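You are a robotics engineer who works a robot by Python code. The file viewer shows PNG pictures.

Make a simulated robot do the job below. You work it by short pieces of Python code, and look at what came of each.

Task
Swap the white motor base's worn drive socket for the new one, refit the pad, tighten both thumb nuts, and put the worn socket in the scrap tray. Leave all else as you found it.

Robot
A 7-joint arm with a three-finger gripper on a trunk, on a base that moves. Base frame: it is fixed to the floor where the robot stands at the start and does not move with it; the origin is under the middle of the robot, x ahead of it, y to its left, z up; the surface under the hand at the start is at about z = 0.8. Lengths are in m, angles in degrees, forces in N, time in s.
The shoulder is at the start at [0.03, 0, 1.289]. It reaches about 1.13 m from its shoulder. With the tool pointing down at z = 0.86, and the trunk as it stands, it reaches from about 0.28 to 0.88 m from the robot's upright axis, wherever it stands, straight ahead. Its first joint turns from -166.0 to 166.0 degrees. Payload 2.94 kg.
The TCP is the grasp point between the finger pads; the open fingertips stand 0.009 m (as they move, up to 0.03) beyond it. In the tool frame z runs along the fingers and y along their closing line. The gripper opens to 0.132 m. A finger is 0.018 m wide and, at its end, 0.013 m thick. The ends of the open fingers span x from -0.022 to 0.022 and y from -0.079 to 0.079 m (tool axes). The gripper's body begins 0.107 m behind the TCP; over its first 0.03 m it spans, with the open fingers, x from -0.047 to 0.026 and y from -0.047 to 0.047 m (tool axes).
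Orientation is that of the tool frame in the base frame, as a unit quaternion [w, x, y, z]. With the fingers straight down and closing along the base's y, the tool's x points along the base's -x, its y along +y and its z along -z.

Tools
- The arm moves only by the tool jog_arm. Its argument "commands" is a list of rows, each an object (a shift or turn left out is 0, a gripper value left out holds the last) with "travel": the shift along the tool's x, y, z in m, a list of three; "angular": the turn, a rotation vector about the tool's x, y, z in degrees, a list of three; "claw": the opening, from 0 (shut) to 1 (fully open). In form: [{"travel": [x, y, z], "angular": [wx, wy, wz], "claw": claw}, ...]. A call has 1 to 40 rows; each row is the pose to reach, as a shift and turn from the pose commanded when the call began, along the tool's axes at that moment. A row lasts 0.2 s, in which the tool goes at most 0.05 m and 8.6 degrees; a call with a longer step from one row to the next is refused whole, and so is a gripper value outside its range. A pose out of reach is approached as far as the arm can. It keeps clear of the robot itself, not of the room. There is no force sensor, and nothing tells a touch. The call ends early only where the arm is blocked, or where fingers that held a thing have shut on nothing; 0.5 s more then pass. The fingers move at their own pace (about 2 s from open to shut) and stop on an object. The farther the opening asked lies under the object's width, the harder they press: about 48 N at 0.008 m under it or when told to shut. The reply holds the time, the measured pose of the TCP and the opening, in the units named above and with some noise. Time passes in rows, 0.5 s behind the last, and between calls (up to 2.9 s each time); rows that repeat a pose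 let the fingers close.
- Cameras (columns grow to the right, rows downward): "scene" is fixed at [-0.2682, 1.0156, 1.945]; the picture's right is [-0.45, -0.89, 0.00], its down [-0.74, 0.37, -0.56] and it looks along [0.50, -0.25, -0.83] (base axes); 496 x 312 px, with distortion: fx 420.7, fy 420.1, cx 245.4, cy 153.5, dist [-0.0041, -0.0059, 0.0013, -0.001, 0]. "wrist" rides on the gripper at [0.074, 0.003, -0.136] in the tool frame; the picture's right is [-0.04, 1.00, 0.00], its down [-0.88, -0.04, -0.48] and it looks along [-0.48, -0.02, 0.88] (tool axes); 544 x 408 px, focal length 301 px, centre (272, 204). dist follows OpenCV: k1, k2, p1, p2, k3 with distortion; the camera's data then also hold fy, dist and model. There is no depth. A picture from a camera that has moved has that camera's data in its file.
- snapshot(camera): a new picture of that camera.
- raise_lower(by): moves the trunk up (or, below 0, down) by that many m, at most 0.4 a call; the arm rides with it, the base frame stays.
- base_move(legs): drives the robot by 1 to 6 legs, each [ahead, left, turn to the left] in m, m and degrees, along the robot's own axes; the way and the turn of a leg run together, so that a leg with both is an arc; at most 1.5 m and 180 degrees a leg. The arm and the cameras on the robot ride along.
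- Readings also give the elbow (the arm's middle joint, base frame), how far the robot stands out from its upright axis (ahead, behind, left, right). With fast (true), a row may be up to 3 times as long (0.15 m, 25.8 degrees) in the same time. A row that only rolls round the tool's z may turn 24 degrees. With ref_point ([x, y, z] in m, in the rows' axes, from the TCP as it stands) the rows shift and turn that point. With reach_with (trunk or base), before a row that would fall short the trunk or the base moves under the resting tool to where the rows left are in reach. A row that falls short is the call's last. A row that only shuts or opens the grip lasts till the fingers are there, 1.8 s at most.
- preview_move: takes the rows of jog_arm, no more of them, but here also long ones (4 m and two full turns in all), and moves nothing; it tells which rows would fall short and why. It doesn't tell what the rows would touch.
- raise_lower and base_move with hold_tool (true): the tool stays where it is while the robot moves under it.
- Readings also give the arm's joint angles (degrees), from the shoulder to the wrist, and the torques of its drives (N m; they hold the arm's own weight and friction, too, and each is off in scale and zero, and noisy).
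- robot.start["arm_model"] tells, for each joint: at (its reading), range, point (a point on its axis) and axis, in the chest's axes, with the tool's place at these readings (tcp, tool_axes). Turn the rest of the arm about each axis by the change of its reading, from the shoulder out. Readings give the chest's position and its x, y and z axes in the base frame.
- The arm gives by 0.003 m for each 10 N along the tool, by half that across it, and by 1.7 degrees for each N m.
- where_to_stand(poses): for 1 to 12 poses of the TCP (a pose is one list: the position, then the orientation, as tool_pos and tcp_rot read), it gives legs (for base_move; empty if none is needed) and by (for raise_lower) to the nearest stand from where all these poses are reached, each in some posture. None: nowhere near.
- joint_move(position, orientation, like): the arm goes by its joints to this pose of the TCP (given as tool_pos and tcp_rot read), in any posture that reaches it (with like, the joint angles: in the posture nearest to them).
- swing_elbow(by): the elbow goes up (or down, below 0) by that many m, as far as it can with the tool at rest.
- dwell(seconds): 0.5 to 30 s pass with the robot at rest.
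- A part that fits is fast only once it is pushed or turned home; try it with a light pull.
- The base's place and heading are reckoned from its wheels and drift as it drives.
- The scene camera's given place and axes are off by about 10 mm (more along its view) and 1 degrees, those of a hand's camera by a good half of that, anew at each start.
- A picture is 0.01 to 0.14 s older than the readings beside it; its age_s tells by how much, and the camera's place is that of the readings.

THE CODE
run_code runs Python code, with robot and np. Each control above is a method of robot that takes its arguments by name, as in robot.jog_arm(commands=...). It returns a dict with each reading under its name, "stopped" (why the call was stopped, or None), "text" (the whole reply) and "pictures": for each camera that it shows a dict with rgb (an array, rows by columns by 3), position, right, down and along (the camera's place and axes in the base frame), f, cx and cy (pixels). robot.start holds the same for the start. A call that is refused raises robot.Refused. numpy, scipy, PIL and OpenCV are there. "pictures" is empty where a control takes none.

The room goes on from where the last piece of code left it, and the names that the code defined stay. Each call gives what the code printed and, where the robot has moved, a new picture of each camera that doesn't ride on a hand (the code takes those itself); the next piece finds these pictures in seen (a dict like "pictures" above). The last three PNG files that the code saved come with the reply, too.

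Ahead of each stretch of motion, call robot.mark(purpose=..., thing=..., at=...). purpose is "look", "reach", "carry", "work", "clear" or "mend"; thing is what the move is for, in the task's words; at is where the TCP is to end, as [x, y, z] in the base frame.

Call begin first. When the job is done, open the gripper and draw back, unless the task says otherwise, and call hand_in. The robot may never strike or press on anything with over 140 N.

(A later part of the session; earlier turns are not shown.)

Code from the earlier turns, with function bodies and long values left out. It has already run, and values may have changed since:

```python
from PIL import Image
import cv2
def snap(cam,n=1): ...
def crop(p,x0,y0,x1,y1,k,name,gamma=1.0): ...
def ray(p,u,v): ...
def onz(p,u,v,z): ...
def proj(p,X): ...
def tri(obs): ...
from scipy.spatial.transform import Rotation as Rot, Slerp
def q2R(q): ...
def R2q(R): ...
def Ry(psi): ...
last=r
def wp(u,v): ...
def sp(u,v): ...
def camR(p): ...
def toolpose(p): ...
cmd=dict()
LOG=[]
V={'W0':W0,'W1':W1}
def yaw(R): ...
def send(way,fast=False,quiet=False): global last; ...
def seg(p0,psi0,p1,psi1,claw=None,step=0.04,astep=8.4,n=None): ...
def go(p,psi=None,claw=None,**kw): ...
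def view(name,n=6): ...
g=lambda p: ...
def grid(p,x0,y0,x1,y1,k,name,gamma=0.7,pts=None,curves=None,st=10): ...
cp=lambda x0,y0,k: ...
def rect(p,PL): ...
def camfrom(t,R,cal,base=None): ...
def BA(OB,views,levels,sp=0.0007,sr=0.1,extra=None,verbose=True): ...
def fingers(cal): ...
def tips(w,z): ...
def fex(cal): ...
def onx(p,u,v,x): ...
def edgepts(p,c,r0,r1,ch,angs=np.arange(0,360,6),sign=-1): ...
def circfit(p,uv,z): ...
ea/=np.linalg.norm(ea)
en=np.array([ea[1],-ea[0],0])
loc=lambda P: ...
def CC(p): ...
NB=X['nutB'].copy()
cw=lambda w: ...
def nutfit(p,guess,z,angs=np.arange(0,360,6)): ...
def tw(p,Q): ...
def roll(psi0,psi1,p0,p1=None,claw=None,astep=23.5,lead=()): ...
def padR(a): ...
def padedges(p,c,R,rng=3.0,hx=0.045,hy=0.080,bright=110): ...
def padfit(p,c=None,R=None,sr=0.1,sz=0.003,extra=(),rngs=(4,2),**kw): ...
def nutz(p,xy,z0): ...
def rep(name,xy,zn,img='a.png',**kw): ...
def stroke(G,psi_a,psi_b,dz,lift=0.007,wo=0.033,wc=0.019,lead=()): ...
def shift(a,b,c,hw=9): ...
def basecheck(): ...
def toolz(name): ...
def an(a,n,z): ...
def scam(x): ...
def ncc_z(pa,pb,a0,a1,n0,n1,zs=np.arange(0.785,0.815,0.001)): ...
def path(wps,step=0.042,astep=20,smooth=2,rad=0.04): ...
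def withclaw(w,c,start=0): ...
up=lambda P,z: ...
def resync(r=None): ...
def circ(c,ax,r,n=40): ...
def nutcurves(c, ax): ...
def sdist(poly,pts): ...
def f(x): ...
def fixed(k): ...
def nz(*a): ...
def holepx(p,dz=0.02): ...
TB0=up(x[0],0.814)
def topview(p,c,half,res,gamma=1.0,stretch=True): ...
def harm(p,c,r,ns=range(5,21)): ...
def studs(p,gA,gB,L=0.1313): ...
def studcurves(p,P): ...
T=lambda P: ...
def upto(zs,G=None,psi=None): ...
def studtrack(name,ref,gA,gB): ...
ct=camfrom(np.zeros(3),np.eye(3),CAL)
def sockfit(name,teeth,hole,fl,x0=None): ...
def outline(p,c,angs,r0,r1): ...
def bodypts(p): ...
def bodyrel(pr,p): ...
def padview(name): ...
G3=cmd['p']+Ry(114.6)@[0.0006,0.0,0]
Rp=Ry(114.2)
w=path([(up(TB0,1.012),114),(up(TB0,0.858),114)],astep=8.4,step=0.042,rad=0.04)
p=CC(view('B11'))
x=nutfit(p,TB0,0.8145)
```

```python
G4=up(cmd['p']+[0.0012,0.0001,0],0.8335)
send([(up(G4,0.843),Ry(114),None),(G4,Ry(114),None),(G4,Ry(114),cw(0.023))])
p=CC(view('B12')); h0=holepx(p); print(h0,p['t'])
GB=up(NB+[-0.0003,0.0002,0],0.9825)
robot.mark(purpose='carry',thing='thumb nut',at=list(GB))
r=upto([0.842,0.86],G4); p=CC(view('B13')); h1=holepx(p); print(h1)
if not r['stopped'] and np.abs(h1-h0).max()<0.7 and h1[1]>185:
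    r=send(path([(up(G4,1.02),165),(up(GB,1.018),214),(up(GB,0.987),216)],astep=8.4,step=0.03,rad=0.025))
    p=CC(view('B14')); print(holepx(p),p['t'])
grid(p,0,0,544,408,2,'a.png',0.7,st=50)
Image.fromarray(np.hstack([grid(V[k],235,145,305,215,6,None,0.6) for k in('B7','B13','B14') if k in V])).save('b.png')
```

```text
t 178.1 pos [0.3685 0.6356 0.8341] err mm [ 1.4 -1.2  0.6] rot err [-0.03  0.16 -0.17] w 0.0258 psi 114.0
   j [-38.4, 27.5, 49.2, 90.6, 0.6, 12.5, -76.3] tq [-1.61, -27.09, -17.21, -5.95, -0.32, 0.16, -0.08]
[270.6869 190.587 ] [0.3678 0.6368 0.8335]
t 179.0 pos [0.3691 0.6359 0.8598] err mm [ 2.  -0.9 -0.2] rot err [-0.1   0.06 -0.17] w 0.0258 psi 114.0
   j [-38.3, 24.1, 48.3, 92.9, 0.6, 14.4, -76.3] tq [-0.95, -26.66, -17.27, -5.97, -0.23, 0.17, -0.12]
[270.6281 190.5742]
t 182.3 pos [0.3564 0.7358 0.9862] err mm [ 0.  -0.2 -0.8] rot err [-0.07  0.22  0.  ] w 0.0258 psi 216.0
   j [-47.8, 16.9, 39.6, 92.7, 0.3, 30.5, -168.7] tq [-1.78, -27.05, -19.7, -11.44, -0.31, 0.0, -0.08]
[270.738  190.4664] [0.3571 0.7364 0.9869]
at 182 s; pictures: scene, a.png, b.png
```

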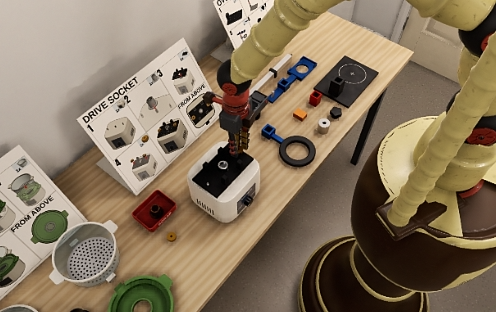

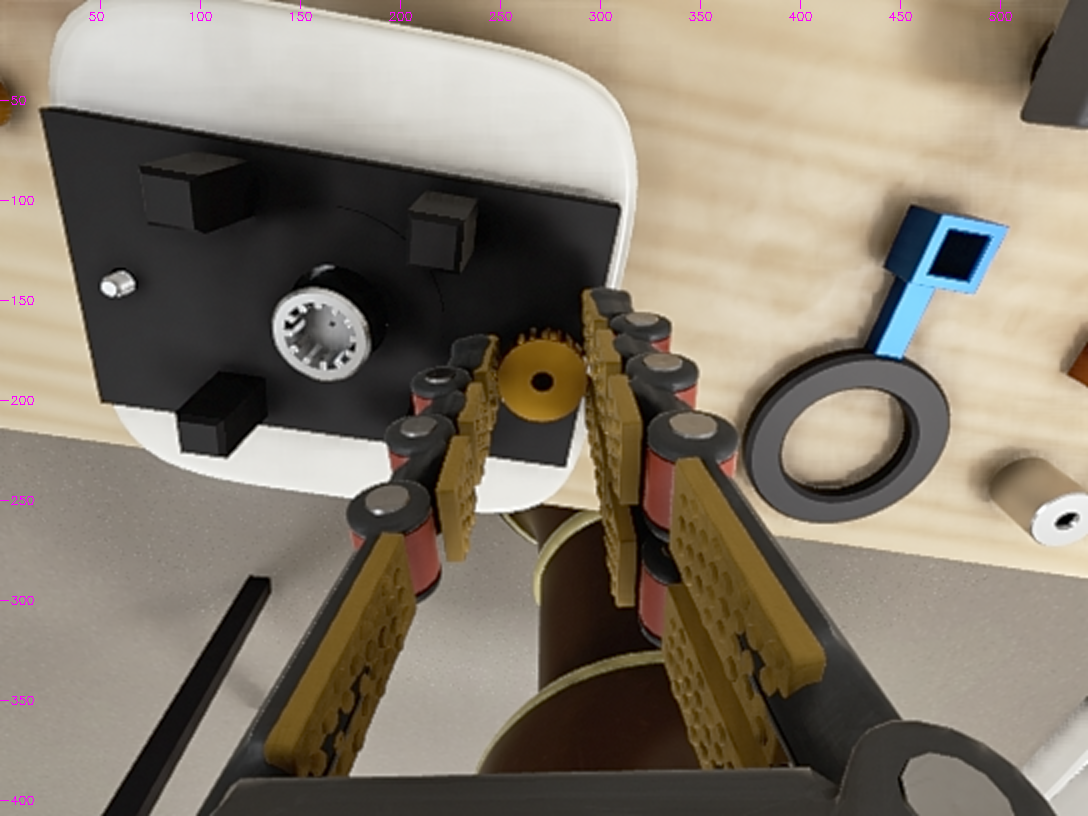

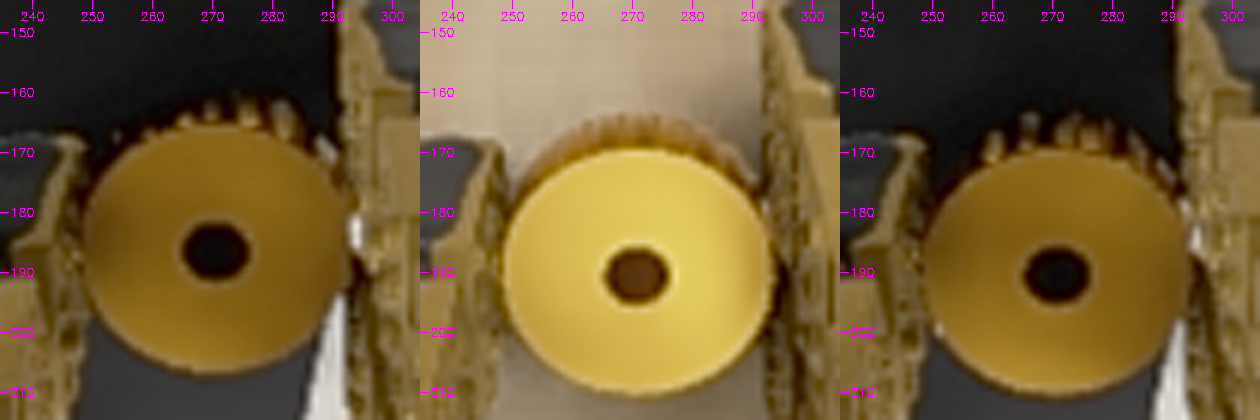

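```python
PT=0.008
def inpad(p,c,R,P): return np.round(1e3*R.T@(P-c),2)
def nuthand(px,z): return onz(ct,px[0],px[1],z)
def nutwidth(p):
    hp=holepx(p); ch=p['f32'][...,0]-p['f32'][...,2]; e=edgepts(p,hp,17,26,ch,np.r_[np.arange(40,141,4),np.arange(220,321,4)]); return circfit(ct,e,0.018)
for k in('P15','P14'):
    q=CC(V[k]); c,R,i=padfit(q,sr=0.2); print(k,c,i)
q=CC(V['P15']); c,R,i=padfit(q,sr=0.2)
print('studs in pad',inpad(q,c,R,onz(q,265.8,103.3,c[2]+0.0062)),inpad(q,c,R,onz(q,274.2,267.7,c[2]+0.0062)),'socket',inpad(q,c,R,onz(q,270.4,203.8,c[2]+0.0197)))
for k in('B2','B3','B4','B5','B6','B7','B14'):
    q=CC(V[k]); c,R,i=padfit(q,sr=0.2); hp=holepx(q); o,d=ray(q,*hp); S_=c+R@[0,-0.0657,0]; s=(S_-o)[:2]@d[:2]/(d[:2]@d[:2]); P=o+s*d
    print(k,i['rot'],i['rms'],'tool',inpad(q,c,R,q['t']),'nut if on stud',inpad(q,c,R,P),'in hand',np.round(1e3*q['R'].T@(P-q['t']),1),np.round(hp,1),nutwidth(q))
print('B13',nutwidth(CC(V['B13'])),'B9',nutwidth(CC(V['B9'])))
print('stud A',inpad(q,c,R,onz(q,54,142.5,c[2]+0.0062)),'socket',inpad(q,c,R,onz(q,160,167,c[2]+0.0197)),[nuthand(hp,z) for z in(0.017,0.018,0.019)])
grid(q,35,120,200,200,7,'a.png',0.7,proj(q,[c+R@[0,0.0657,0.0062],c+R@[0,0,0.0197],c+R@[0,0,0.0105]]),curves=[proj(q,circ(c+R@[0,0,0.0192],[0,0,1],0.0131))]);
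```

```text
P15 [0.331  0.7945 0.9445] {'d': array([ 1.4 , -1.21,  1.34]), 'rot': array([-0.61, -0.31,  0.18]), 'sd': array([0.05, 0.05, 0.11]), 'n': 217, 'rms': 0.11}
P14 [0.3291 0.7949 0.9431] {'d': array([-0.46, -0.74, -0.05]), 'rot': array([-0.49, -0.23,  0.13]), 'sd': array([0.05, 0.04, 0.09]), 'n': 179, 'rms': 0.12}
studs in pad [ -0.15 -65.91   5.42] [-0.21 65.48  6.98] socket [-0.19 -1.94 19.68]
B2 [0.02 0.02 0.26] 0.07 tool [ -1.37 -65.62  36.46] nut if on stud [ -0.01 -65.69  13.71] in hand [ 1.1  0.9 22.8] [271.5 184.1] (array([0.0033, 0.0005, 0.0127]), 0.16)
B3 [-0.43  0.11  0.45] 0.13 tool [ -1.84 -64.87  36.15] nut if on stud [ -0.15 -65.27  15.36] in hand [ 1.5  0.9 20.8] [271.5 184.7] (array([0.0029, 0.001 , 0.0127]), 0.1)
B4 [-0.45 -0.02  1.3 ] 0.12 tool [ -0.82 -64.73  37.81] nut if on stud [ -0.12 -65.28  16.35] in hand [ 0.5  0.8 21.5] [271.5 186. ] (array([0.0021, 0.0009, 0.0126]), 0.11)
B5 [-0.36  0.17  0.36] 0.13 tool [ -1.06 -65.21  37.89] nut if on stud [ -0.15 -65.33  17.16] in hand [ 0.7  0.4 20.7] [270.7 186.1] (array([0.0021, 0.0004, 0.0128]), 0.28)
B6 [-0.41  0.06  1.63] 0.13 tool [ -1.6  -65.17  38.  ] nut if on stud [ -0.13 -65.34  17.91] in hand [ 1.4  0.6 20.1] [270.9 185.5] (array([0.0024, 0.0006, 0.0128]), 0.21)
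B7 [-0.51  0.05  0.25] 0.12 tool [ -0.76 -65.27  40.78] nut if on stud [ -0.17 -65.25  20.12] in hand [ 0.5  0.2 20.7] [270.5 186.5] (array([0.0018, 0.0003, 0.0129]), 0.44)
B14 [-0.41 -0.06  0.32] 0.14 tool [ -1.22 -64.21  42.08] nut if on stud [ -0.27 -64.39  27.42] in hand [ 0.8  0.5 14.7] [270.7 190.5] (array([-0.0007,  0.0003,  0.0129]), 0.38)
B13 (array([-0.0007,  0.0004,  0.0129]), 0.1) B9 (array([0.0029, 0.0003, 0.0137]), 0.8)
stud A [-0.13 65.28  6.65] socket [ 0.29 -0.91 19.69] [array([-0.0003,  0.0004,  0.017 ]), array([-0.0008,  0.0004,  0.018 ]), array([-0.0012,  0.0003,  0.019 ])]
at 182 s; pictures: a.png
```

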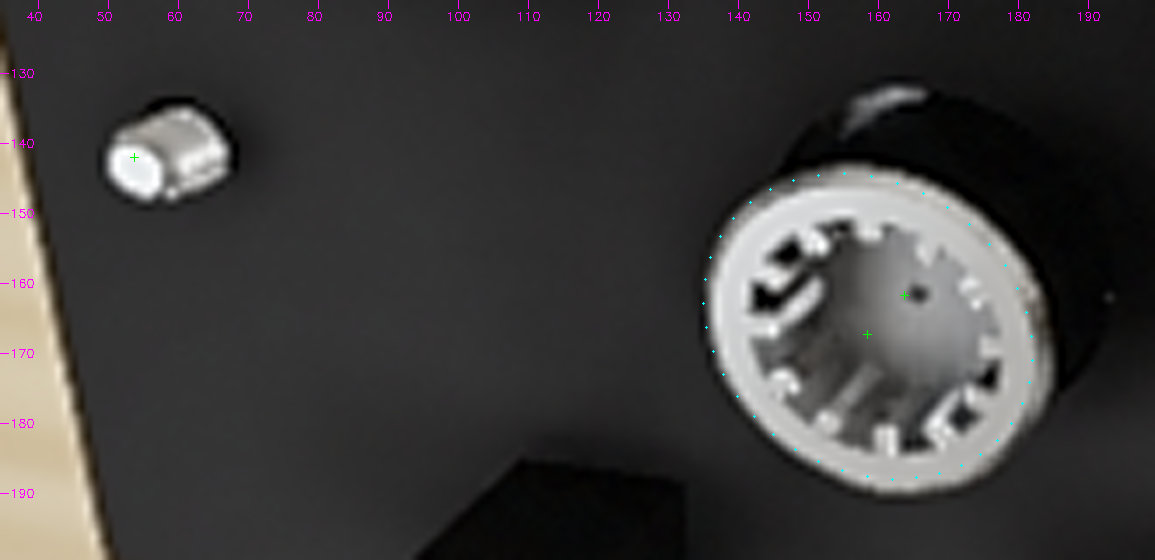

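```python
def nutrep(name,side,zh=None):
    q=CC(view(name)); c,R,i=padfit(q,sr=0.2); hp=holepx(q); o,d=ray(q,*hp); S_=c+R@[0,side*0.0657,0]; s=(S_-o)[:2]@d[:2]/(d[:2]@d[:2]); P=o+s*d
    t=inpad(q,c,R,q['t']); n=inpad(q,c,R,P)
    print(name,'padrot',i['rot'],'tool',t,'nut if on stud',n,'in hand',np.round(1e3*q['R'].T@(P-q['t']),1),'px',np.round(hp,1),'raw z',round(q['t'][2],4))
    if zh: print('    nut at assumed depth',inpad(q,c,R,tw(q,[nuthand(hp,zh)])[0]))
    return q,t,n
GB=cmd['p']+0.0021*en-0.0005*ea
upto([0.9865,0.9845,0.9825],GB)
p,t,n=nutrep('B15',-1,0.019)
Image.fromarray(np.hstack([grid(V[k],235,145,305,215,6,None,0.6) for k in('B14','B15')])).save('b.png')
```

```text
t 183.9 pos [0.3602 0.737  0.9821] err mm [ 1.7  0.6 -0.4] rot err [-0.07  0.22 -0.11] w 0.0258 psi 216.0
   j [-47.6, 17.4, 39.7, 92.4, 0.3, 30.2, -168.8] tq [-2.55, -27.96, -19.04, -9.53, -0.21, 0.36, -0.03]
B15 padrot [-0.39  0.05  0.26] tool [  0.89 -64.98  37.88] nut if on stud [ -0.13 -65.42  19.99] in hand [-1.2  0.4 17.9] px [270.7 191.2] raw z 0.9823
    nut at assumed depth [ -0.65 -65.49  18.87]
at 184 s; pictures: scene, b.png
```

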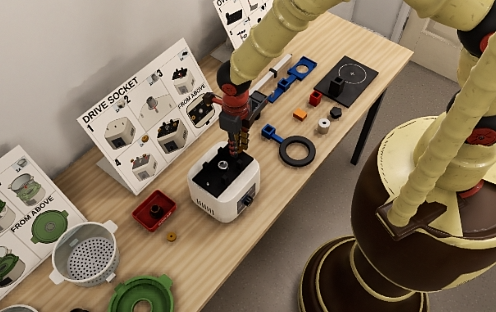

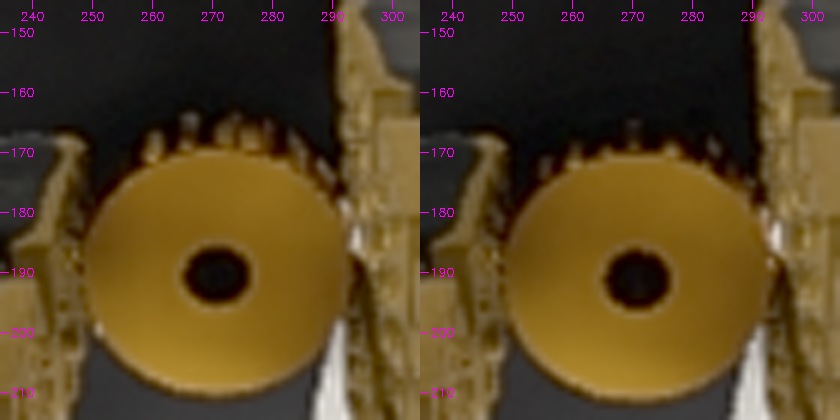

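```python
def rollabout(psi0,psi1,axis,z0,z1,off,lead=(),astep=23.5):
    w=roll(psi0,psi1,up(axis,z0),up(axis,z1),lead=lead,astep=astep); return [(P-R@[off[0],off[1],0],R,c) for P,R,c in w]
off=(-0.0012,0.0002); AXB=cmd['p']+cmd['R']@[off[0],off[1],0]+[0.0005,-0.0002,0]; print(AXB)
robot.mark(purpose='work',thing='thumb nut',at=list(up(AXB,0.980)))
w=rollabout(216,-118,AXB,0.9812,0.980,off,lead=(6,18,36))
try: send(w)
except robot.Refused as e: print(e); send(w,fast=True)
p,t,n=nutrep('B16',-1)
grid(p,140,40,404,280,4,'a.png',0.6);
```

```text
[0.3582 0.7353 0.9825]
t 187.8 pos [0.3586 0.7366 0.9803] err mm [0.  0.2 0.3] rot err [ 0.18  0.37 -0.41] w 0.0258 psi -118.0
   j [-47.5, 17.8, 39.5, 92.3, 0.8, 30.3, 164.9] tq [0.58, -25.56, -18.21, -9.78, -0.64, 0.33, 0.01]
B16 padrot [-0.01  0.11  0.07] tool [  0.69 -65.    36.94] nut if on stud [ -0.01 -65.72  17.55] in hand [-1.   0.3 19.4] px [270.6 189.8] raw z 0.9802
at 188 s; pictures: scene, a.png
```

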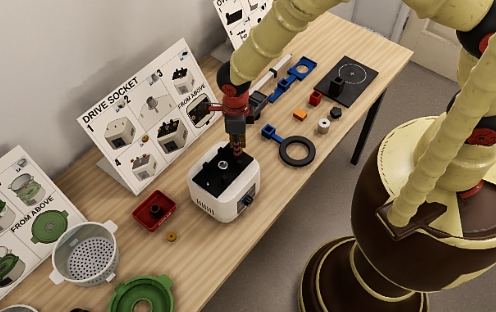

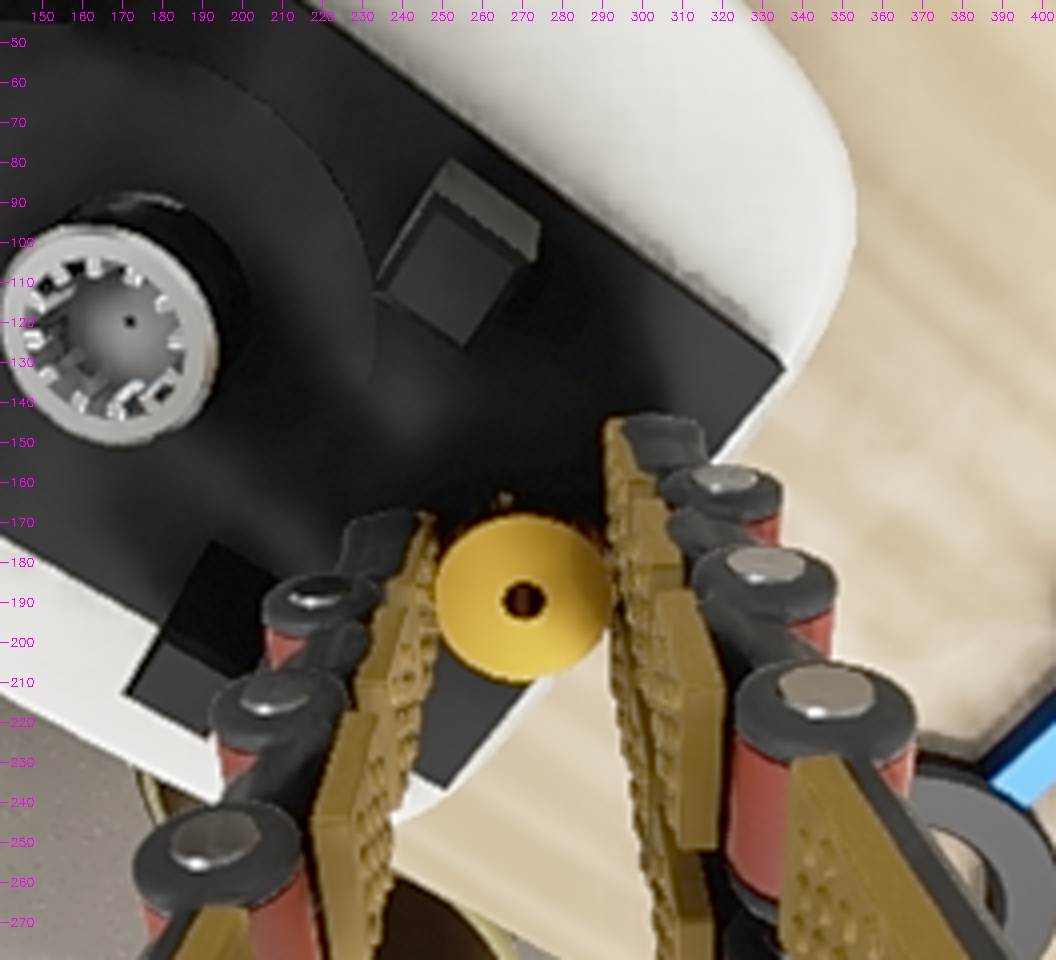

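```python
upto([0.9832]); p,t2,n2=nutrep('B17',-1)
caught=t2[2]-t[2]<0.8; print('caught',caught)
AXB=AXB+[-0.0005,0.0004,0]
if caught:
    for k in range(2):
        r=stroke(up(AXB,0.9820),216,-118,-0.0012,wc=0.022)
        p,t,n=nutrep('B%d'%(18+k),-1)
        if r['stopped']: break
grid(p,140,40,404,280,4,'a.png',0.6);
```

```text
t 188.1 pos [0.3586 0.7366 0.9803] err mm [ 0.   0.2 -2.9] rot err [ 0.18  0.37 -0.41] w 0.0258 psi -118.0
   j [-47.5, 17.7, 39.5, 92.4, 0.7, 30.3, 165.0] tq [0.0, -29.66, -20.31, -10.34, -0.58, 0.69, -0.13]
B17 padrot [-0.12  0.05  0.28] tool [  0.69 -65.    36.96] nut if on stud [ -0.06 -65.68  17.6 ] in hand [-1.   0.2 19.4] px [270.5 189.8] raw z 0.9802
caught True
t 192.7 pos [0.3583 0.7361 0.9803] err mm [ 0.6  0.4 -1.7] rot err [-0.32  0.26  0.  ] w 0.0333 psi 216.0
   j [-47.7, 17.5, 39.6, 92.6, 0.1, 30.4, -168.6] tq [-1.48, -28.19, -19.51, -10.48, -0.35, 0.02, -0.1]
t 197.2 pos [0.3583 0.7362 0.9798] err mm [ 0.6  0.5 -1. ] rot err [-0.02  0.26 -0.31] w 0.0256 psi -118.0
   j [-47.7, 17.7, 39.4, 92.7, 0.2, 30.1, 165.6] tq [-0.55, -25.68, -18.86, -10.51, -0.51, -0.14, -0.2]
B18 padrot [-0.09  0.08  0.04] tool [ -0.9  -65.59  37.74] nut if on stud [ -0.02 -65.74  16.67] in hand [ 0.6  0.7 21.1] px [271.2 186. ] raw z 0.9811
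t 201.9 pos [0.3587 0.7366 0.9804] err mm [ 1.   0.9 -1.6] rot err [-0.04  0.11  0.  ] w 0.0328 psi 216.0
   j [-47.7, 17.4, 39.6, 92.7, 0.1, 30.0, -168.7] tq [-1.27, -28.1, -19.11, -9.98, -0.16, 0.01, -0.07]
t 206.3 pos [0.3581 0.7354 0.9802] err mm [ 0.4 -0.3 -0.6] rot err [-0.14  0.45 -0.41] w 0.0257 psi -118.0
   j [-47.6, 17.9, 39.1, 92.8, 0.5, 30.3, 165.2] tq [0.33, -27.97, -20.61, -12.21, -0.48, -0.41, -0.13]
B19 padrot [-0.08  0.05 -0.17] tool [ -0.97 -65.42  37.73] nut if on stud [ -0.04 -65.69  15.65] in hand [ 0.6  0.9 22.1] px [271.6 185.2] raw z 0.9807
at 206 s; pictures: scene, a.png
```

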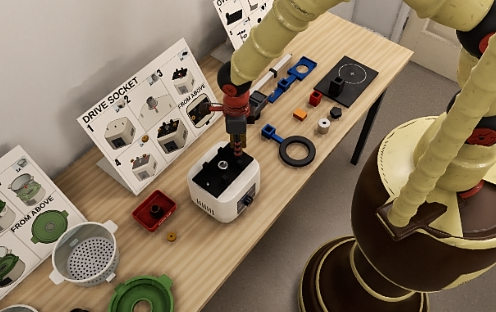

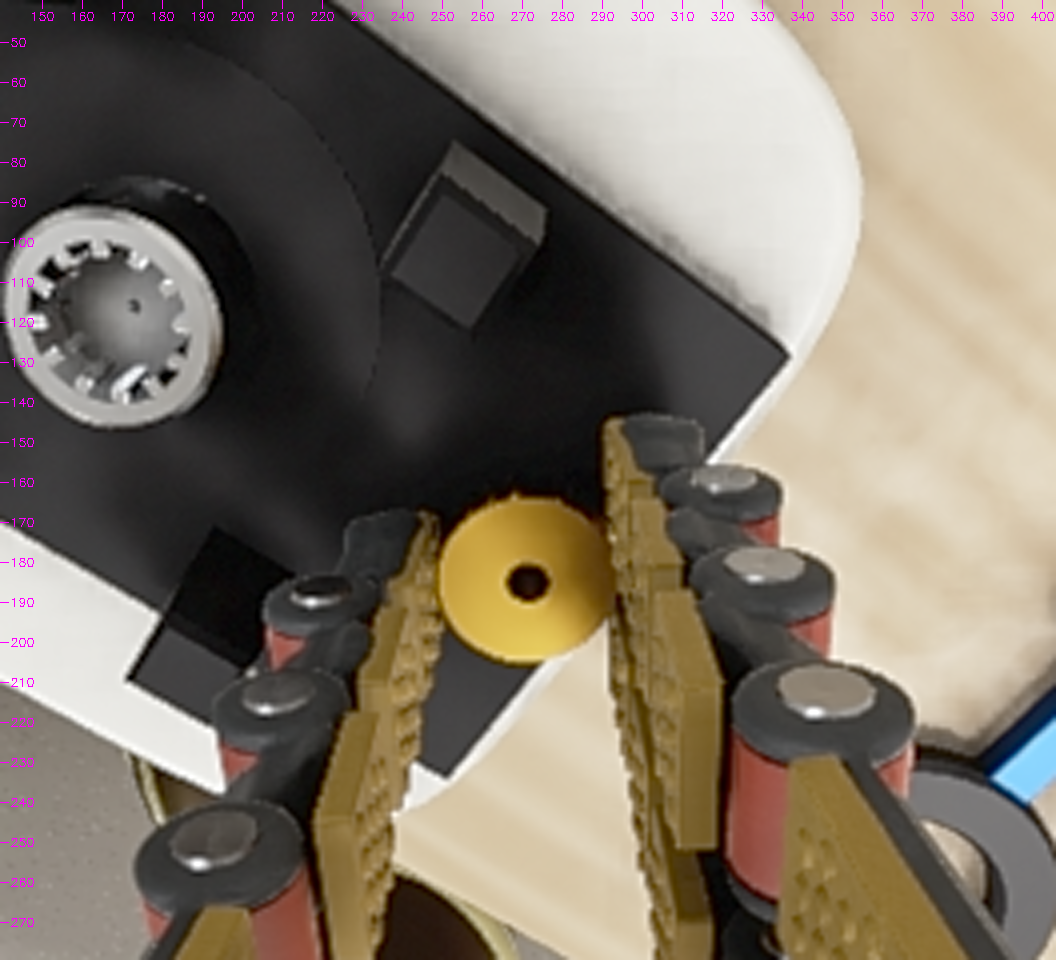

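```python
r=stroke(up(AXB,0.9816),216,-118,-0.0010,wc=0.022)
p,t,n=nutrep('B20',-1)
q=CC(V['B1']); c,R,i=padfit(q,sr=0.2); o,d=ray(q,*holepx(q,0.039)); S_=c+R@[0,-0.0657,0]; print('B1',inpad(q,c,R,o+d*((S_-o)[:2]@d[:2]/(d[:2]@d[:2]))))
print([round(l[1]['joint torques'][6],2) for l in LOG[-12:]])
```

```text
t 210.8 pos [0.3591 0.7349 0.9802] err mm [ 1.4 -0.8 -1.4] rot err [-0.18  0.18  0.11] w 0.0328 psi 216.0
   j [-47.6, 17.7, 39.4, 92.8, 0.1, 30.1, -168.9] tq [-1.53, -27.87, -19.54, -10.03, -0.3, -0.02, -0.03]
t 215.0 pos [0.3582 0.7348 0.9794] err mm [ 0.5 -0.9 -1.2] rot err [ 0.29  0.18 -0.51] w 0.0256 psi -118.0
   j [-47.5, 17.7, 39.3, 93.1, 0.7, 29.5, 165.0] tq [0.96, -28.04, -19.43, -10.21, -0.58, 0.07, -0.12]
B20 padrot [-0.07  0.04 -0.22] tool [ -1.27 -65.74  36.57] nut if on stud [ -0.04 -65.68  15.08] in hand [ 0.9  0.8 21.5] px [271.4 185.2] raw z 0.9809
B1 [ -0.01 -65.7   13.83]
[-0.08, -0.12, -0.08, -0.03, 0.01, -0.13, -0.1, -0.2, -0.07, -0.13, -0.03, -0.12]
at 215 s; pictures: scene
```

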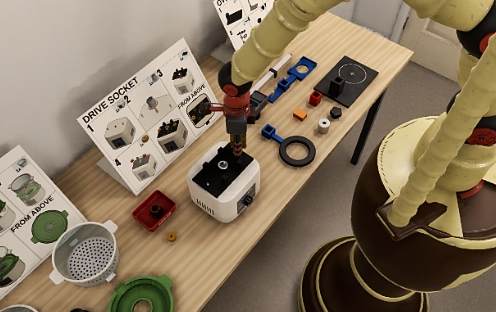

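```python
SREF=snap('scene',6)
def baseshift():
    S=snap('scene',4); return [shift(SREF,S,c,7) for c in[(205,207),(247,201)]]
def rundown(psi_end,step=47,thr=0.22):
    while cmd['psi']>psi_end+1:
        a=max(psi_end,cmd['psi']-step); r=send(roll(cmd['psi'],a,cmd['p'],cmd['p']-[0,0,0.001*(cmd['psi']-a)/360]),quiet=True)
        e=np.degrees(Rot.from_matrix(q2R(r['tcp_rot'])@cmd['R'].T).as_rotvec()[2]); tq=r['joint torques'][6]+0.1
        print('psi',round(cmd['psi']),'tq',round(tq,2),'lag',round(e,2),'w',r['gripper_width'],'j1',r['joint torques'][0])
        if r['stopped'] or tq>thr: return True
    return False
r=stroke(up(AXB,0.9812),216,117,-0.0003,wc=0.022)
tight=r['joint torques'][6]+0.1>0.22 or rundown(-118)
print(tight,baseshift()); p,t,n=nutrep('B21',-1)
grid(p,140,40,404,280,4,'a.png',0.6);
```

```text
t 219.5 pos [0.359  0.7361 0.9809] err mm [ 1.3  0.4 -0.3] rot err [-0.11  0.33 -0.25] w 0.0326 psi 216.0
   j [-47.6, 17.5, 39.7, 92.5, 0.3, 30.5, -168.8] tq [-1.27, -28.01, -18.96, -10.19, -0.28, 0.04, -0.09]
t 221.5 pos [0.3583 0.7358 0.9806] err mm [ 0.6  0.1 -0.3] rot err [ 0.12  0.2  -0.09] w 0.0257 psi 117.0
   j [-47.6, 17.5, 39.7, 92.6, 0.3, 30.0, -69.8] tq [-0.1, -27.57, -20.26, -11.1, -0.48, 0.07, -0.2]
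psi 70 tq -0.03 lag -0.2 w 0.0257 j1 -2.75
psi 23 tq 0.03 lag -0.27 w 0.0257 j1 -1.67
psi -24 tq 0.01 lag 0.1 w 0.0257 j1 -1.02
psi -71 tq 0.1 lag 0.12 w 0.0257 j1 -1.28
psi -118 tq -0.16 lag -0.15 w 0.0257 j1 0.26
False [(array([ 0.02, -0.01]), 1.0), (array([ 0.  , -0.01]), 0.997)]
B21 padrot [-0.17 -0.14  0.28] tool [ -1.11 -65.62  37.43] nut if on stud [ -0.05 -65.66  14.58] in hand [ 0.8  0.8 22.8] px [271.5 184.4] raw z 0.9797
at 226 s; pictures: scene, a.png
```

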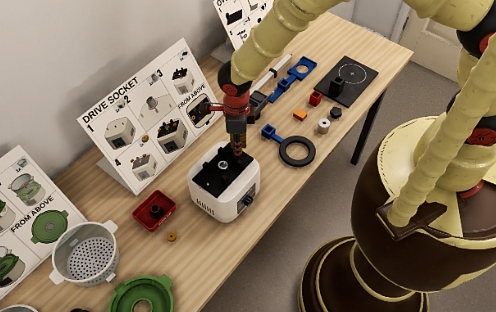

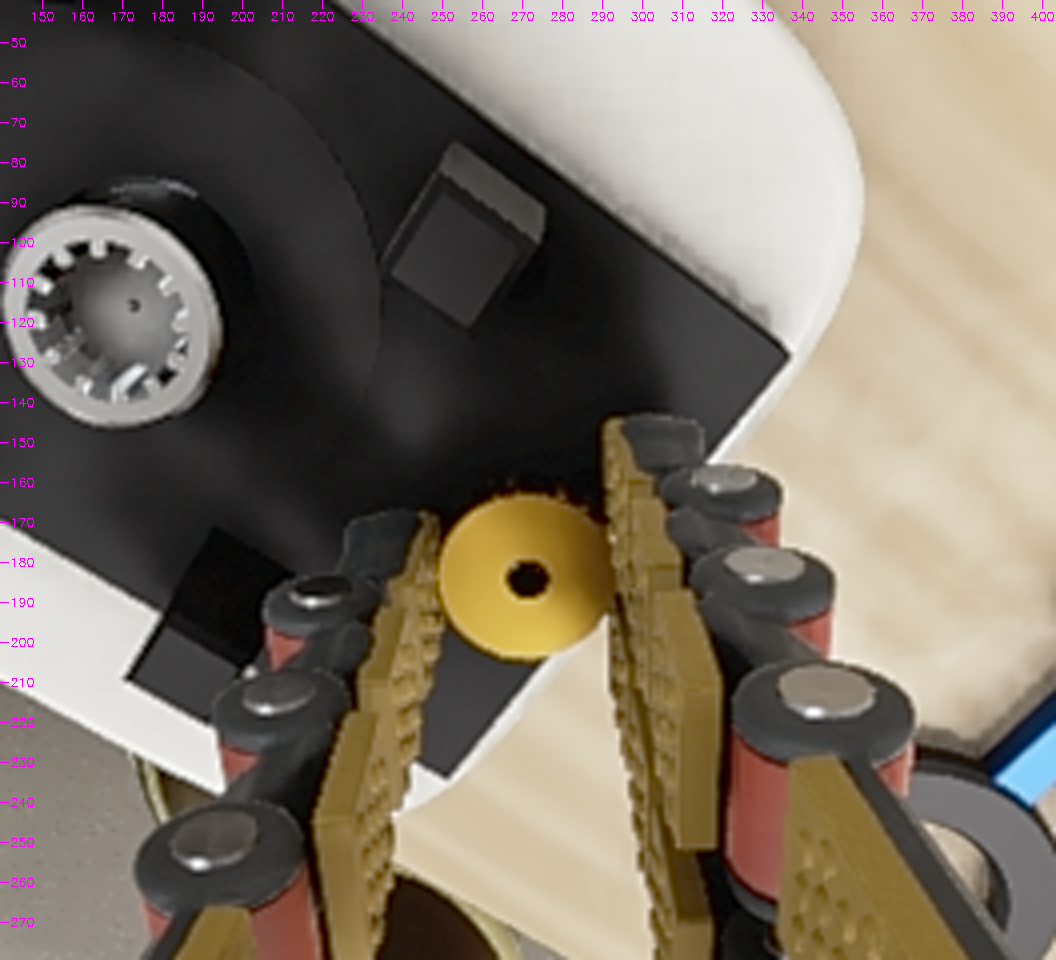

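```python
def bodyedge(p,c,angs,r0,r1):
    F=p['f32']; ch=cv2.GaussianBlur((F[...,2]+5)/(F[...,0]+5),(0,0),0.8); return edgepts(p,c,r0,r1,ch,angs)
def darkspot(p,c,hw=3):
    Y=p['f32'].mean(2); x,y=int(round(c[0])),int(round(c[1]))
    B=cv2.GaussianBlur(Y,(0,0),1.0)-cv2.GaussianBlur(Y,(0,0),2.5); m=-B[y-hw:y+hw+1,x-hw:x+hw+1]; j,l=np.unravel_index(m[1:-1,1:-1].argmax(),(2*hw-1,2*hw-1)); j+=1;l+=1
    return np.array([x-hw+l+0.5*(m[j,l-1]-m[j,l+1])/(m[j,l-1]-2*m[j,l]+m[j,l+1]),y-hw+j+0.5*(m[j-1,l]-m[j+1,l])/(m[j-1,l]-2*m[j,l]+m[j+1,l])])
ims=[]
for k in('B2','B16','B18','B19','B20','B21'):
    q=CC(V[k]); c,R,i=padfit(q,sr=0.2)
    fh=darkspot(q,proj(q,c+[0,0,0.0095])[0]); S_=onz(q,*fh,c[2]+0.0095)
    e=bodyedge(q,(290,90),np.arange(-100,20,3),45,95); E=np.array([onz(q,*uv,c[2]-0.015) for uv in e])
    N=onz(q,*holepx(q),c[2]+0.014)
    back=np.median((E[:9]-N)@en)
    print(k,'nut-socket along n',round(1e3*(N-S_)@en,2),'a',round(1e3*(N-S_)@ea,2),'back edge - nut',round(1e3*back,2),'pad-socket n',round(1e3*(c-S_)@en,2),nutwidth(q)[0][2])
    ims.append(grid(q,243,155,299,215,5,None,0.5))
Image.fromarray(np.vstack([np.hstack(ims[:3]),np.hstack(ims[3:])])).save('b.png')
grid(q,0,0,544,408,2,'a.png',0.7,curves=[e],st=50);
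```

```text
B2 nut-socket along n -0.13 a -65.15 back edge - nut 81.17 pad-socket n -0.5 0.012704379381230951
B16 nut-socket along n -1.7 a -66.0 back edge - nut 84.87 pad-socket n -0.36 0.012923763310711982
B18 nut-socket along n -1.29 a -65.75 back edge - nut 83.2 pad-socket n -0.27 0.012767354671821145
B19 nut-socket along n -1.31 a -65.49 back edge - nut 82.56 pad-socket n -0.4 0.012726622439341171
B20 nut-socket along n -0.98 a -65.28 back edge - nut 82.53 pad-socket n -0.24 0.01277746580336563
B21 nut-socket along n -0.46 a -65.19 back edge - nut 81.79 pad-socket n -0.36 0.012651732289150055
at 226 s; pictures: b.png, a.png
```

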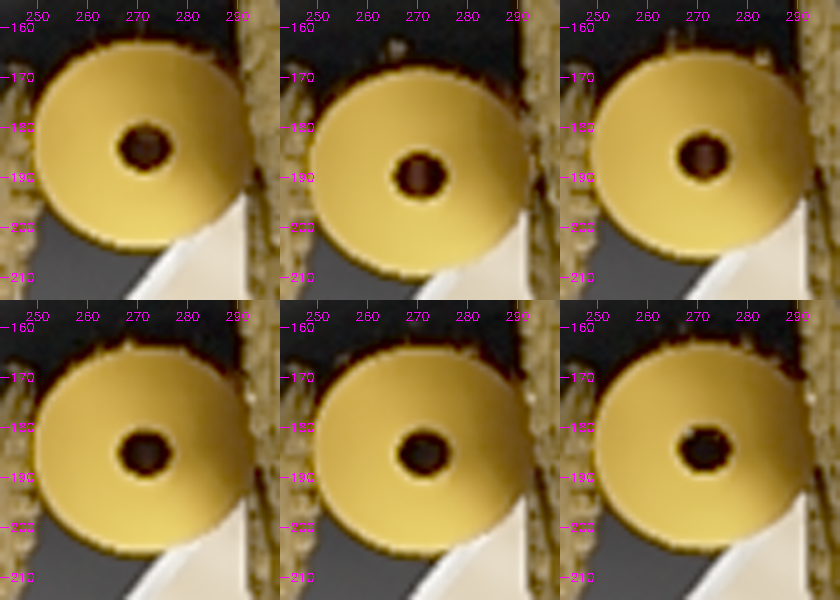

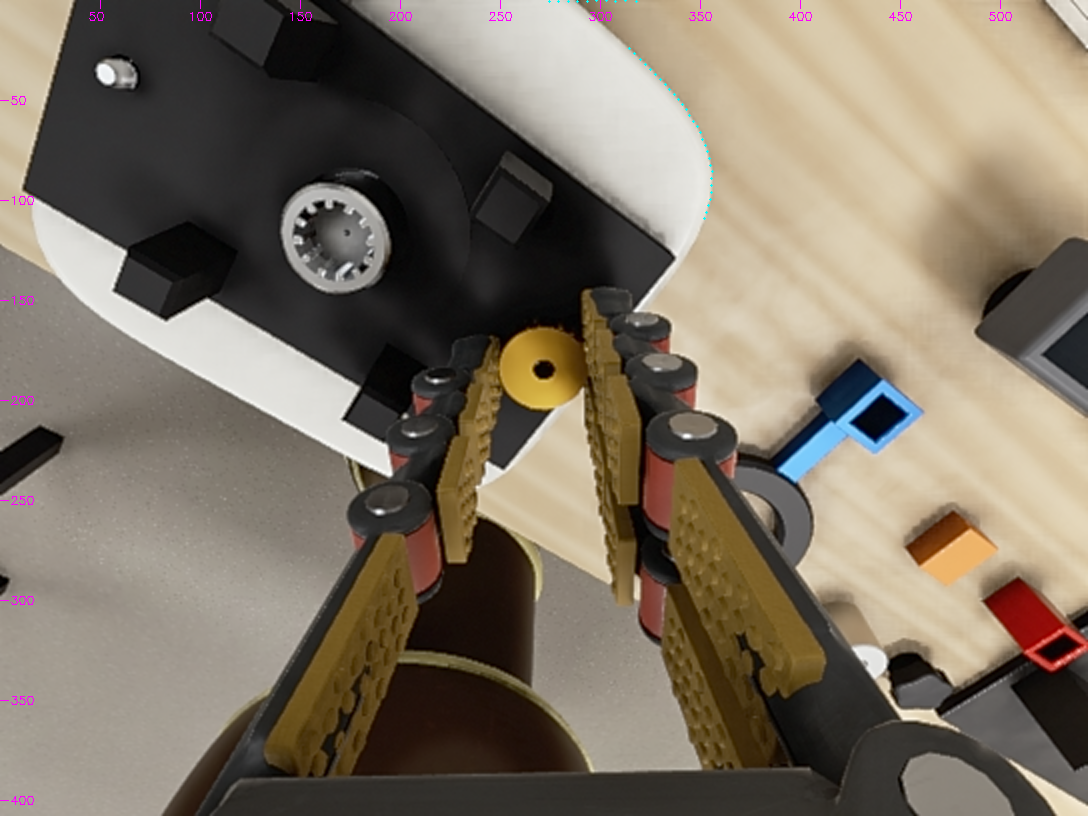

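```python
r=stroke(up(AXB,0.9806),216,169,-0.0001,wc=0.022)
tight=r['joint torques'][6]+0.1>0.22
ims=[grid(view('B22_0'),243,152,299,212,5,None,0.5)]
while not tight and cmd['psi']>-117:
    tight=rundown(max(-118,cmd['psi']-47)); ims.append(grid(view('B22_%d'%len(ims)),243,152,299,212,5,None,0.5))
print(tight,baseshift()); p,t,n=nutrep('B22',-1)
ims+=[0*ims[0]]*(8-len(ims)); Image.fromarray(np.vstack([np.hstack(ims[:4]),np.hstack(ims[4:8])])).save('b.png')
grid(p,140,40,404,280,4,'a.png',0.6);
```

```text
t 230.5 pos [0.36   0.7361 0.9816] err mm [2.3 0.4 1. ] rot err [-0.11  0.33  0.  ] w 0.0328 psi 216.0
   j [-47.6, 17.6, 39.6, 92.4, 0.3, 30.3, -168.8] tq [-1.36, -27.81, -19.38, -9.86, -0.26, 0.02, -0.11]
t 232.1 pos [0.3582 0.7362 0.9796] err mm [ 0.5  0.5 -0.9] rot err [0.02 0.23 0.09] w 0.0255 psi 169.0
   j [-47.6, 17.5, 39.6, 92.6, 0.5, 30.2, -122.2] tq [-0.07, -27.99, -19.06, -10.12, -0.5, 0.08, -0.04]
psi 122 tq 0.14 lag 0.0 w 0.0255 j1 -3.07
psi 75 tq 0.0 lag 0.14 w 0.0255 j1 -1.33
psi 28 tq 0.08 lag -0.12 w 0.0255 j1 -3.41
psi -19 tq 0.0 lag -0.23 w 0.0255 j1 -3.12
psi -66 tq 0.25 lag 0.4 w 0.0255 j1 -0.7
True [(array([ 0.  , -0.03]), 0.999), (array([ 0.02, -0.02]), 0.997)]
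B22 padrot [0.11 0.04 0.03] tool [ -0.53 -65.67  35.45] nut if on stud [ -0.36 -65.65  13.15] in hand [-0.   0.2 22.3] px [270.5 186.1] raw z 0.9801
at 236 s; pictures: scene, b.png, a.png
```

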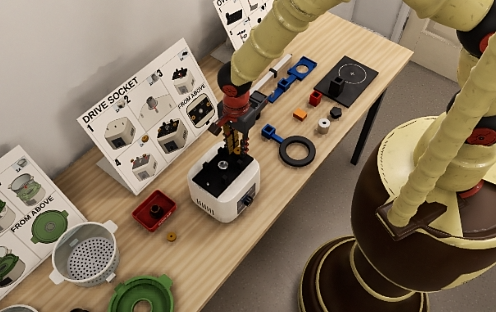

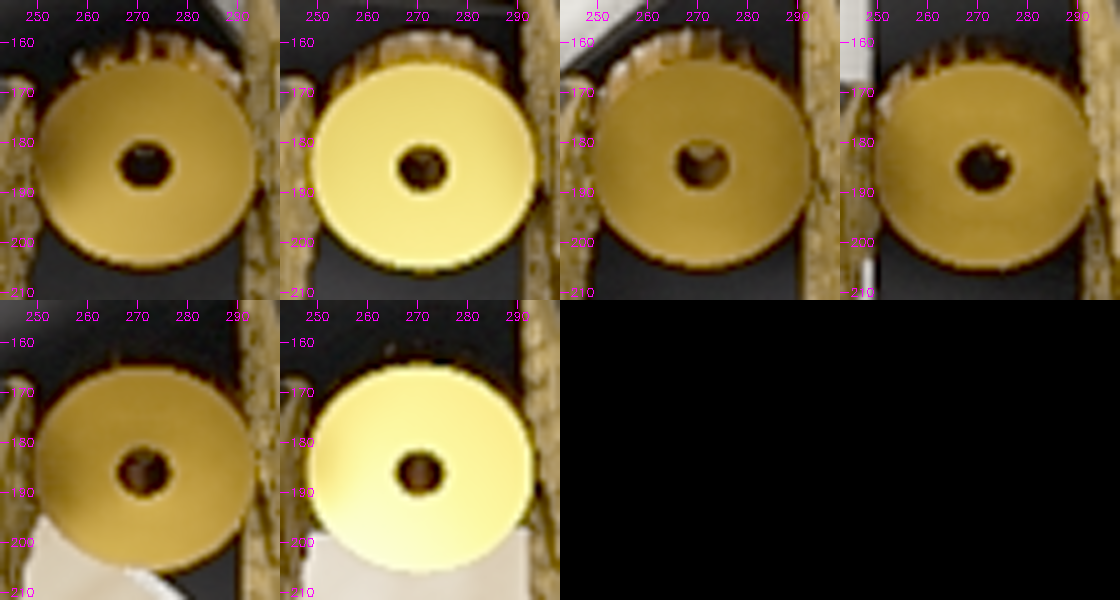

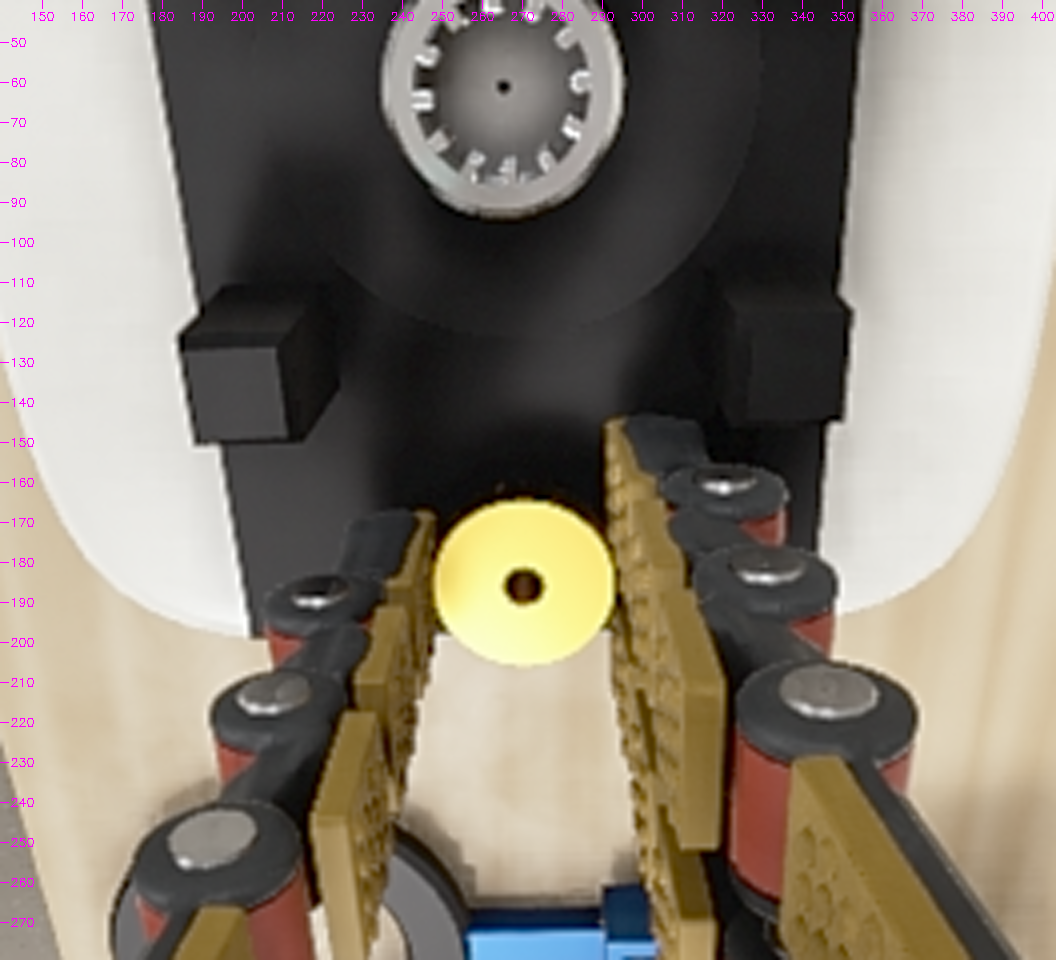

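```python
def tighten(psi_end,step=13,thr=0.7,wc=0.018):
    first=True; ims=[]
    while cmd['psi']>psi_end+1:
        a=max(psi_end,cmd['psi']-step); w=([(cmd['p'],cmd['R'],cw(wc))] if first and abs(cmd['claw']-cw(wc))>1e-4 else [])+[(cmd['p'],Ry(a),None)]; first=False
        r=send(w,quiet=True); e=np.degrees(Rot.from_matrix(q2R(r['tcp_rot'])@cmd['R'].T).as_rotvec()[2]); tq=r['joint torques'][6]+0.1; b=baseshift()
        q=CC(view('tmp')); ims.append(grid(q,243,152,299,212,5,None,0.5))
        print('psi',round(cmd['psi']),'tq',round(tq,2),'lag',round(e,2),'w',r['gripper_width'],r['joint torques'],b,np.round(holepx(q),1))
        if r['stopped'] or tq>thr or np.abs(b[0][0]).max()>0.4: break
    Image.fromarray(np.hstack(ims)).save('b.png')
tighten(-118)
```

```text
psi -79 tq 0.13 lag 0.12 w 0.0254 [-0.76, -28.65, -20.71, -12.25, -0.25, -0.69, 0.03] [(array([ 0.  , -0.03]), 0.999), (array([ 0.02, -0.02]), 0.997)] [270.9 185.2]
psi -92 tq 0.27 lag 0.22 w 0.0254 [0.81, -28.65, -20.77, -12.44, -0.36, -0.45, 0.17] [(array([-0.  , -0.02]), 0.999), (array([ 0.02, -0.02]), 0.997)] [271.6 185.3]
psi -105 tq 0.3 lag 0.62 w 0.0254 [0.22, -27.91, -20.27, -11.75, -0.35, -0.21, 0.2] [(array([-0.  , -0.03]), 1.0), (array([0.01, 0.  ]), 0.997)] [271.  186.6]
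psi -118 tq -0.28 lag 0.1 w 0.0259 [0.78, -28.27, -19.27, -10.09, -0.54, 0.16, -0.38] [(array([-0.  , -0.03]), 0.999), (array([ 0.01, -0.  ]), 0.996)] [270.7 186.9]
at 240 s; pictures: scene, b.png
```

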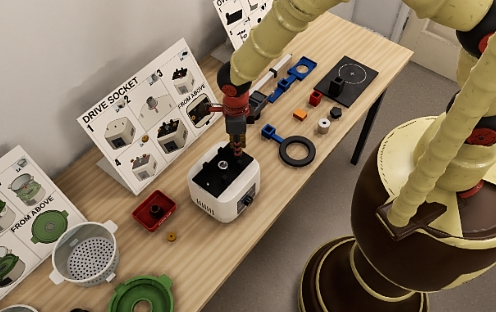

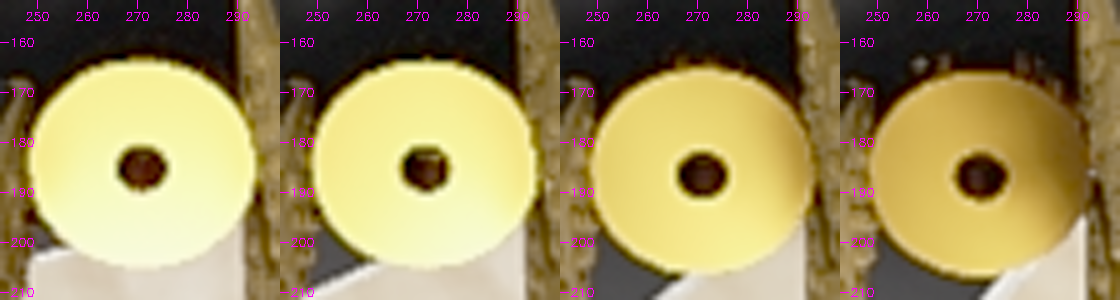

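```python
B=np.array(Image.open('b.png')).astype(float)
top=np.vstack([B[15:115,280*i:280*i+280] for i in range(4)])
prev=np.vstack([grid(V['B22_%d'%i],243,152,299,212,5,None,0.5)[15:115] for i in range(6)]).astype(float)
q=view('B23',24)
en_=lambda a:np.clip((a-30)*2.0,0,255).astype(np.uint8)
im=np.hstack([en_(prev),np.vstack([en_(top),en_(grid(q,243,152,299,212,5,None,0.5)[15:115].astype(float)),en_(grid(V['B2'],243,152,299,212,5,None,0.5)[15:115].astype(float))])])
Image.fromarray(cv2.resize(im,None,fx=2,fy=2,interpolation=cv2.INTER_CUBIC)).save('a.png')
for k in('B2','B20','B21','B23'):
    q=CC(V[k]); c,R,i=padfit(q,sr=0.2); fh=darkspot(q,proj(q,c+[0,0,0.0095])[0]); S_=onz(q,*fh,c[2]+0.0095); N=onz(q,*holepx(q),c[2]+0.014)
    print(k,round(1e3*(N-S_)@en,2),round(1e3*(N-S_)@ea,2),'height above B2',round(-((1e3*(N-S_)@en+0.13)*0.79+(1e3*(N-S_)@ea+65.15)*0.62)/0.46,2),inpad(q,c,R,q['t']),i['rot'])
```

```text
B2 -0.13 -65.15 height above B2 0.0 [ -1.37 -65.62  36.46] [0.02 0.02 0.26]
B20 -0.98 -65.28 height above B2 1.64 [ -1.27 -65.74  36.57] [-0.07  0.04 -0.22]
B21 -0.46 -65.19 height above B2 0.63 [ -1.11 -65.62  37.43] [-0.17 -0.14  0.28]
B23 -1.09 -65.2 height above B2 1.72 [  0.19 -65.13  36.61] [-0.01  0.04 -0.48]
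at 240 s; pictures: a.png
```

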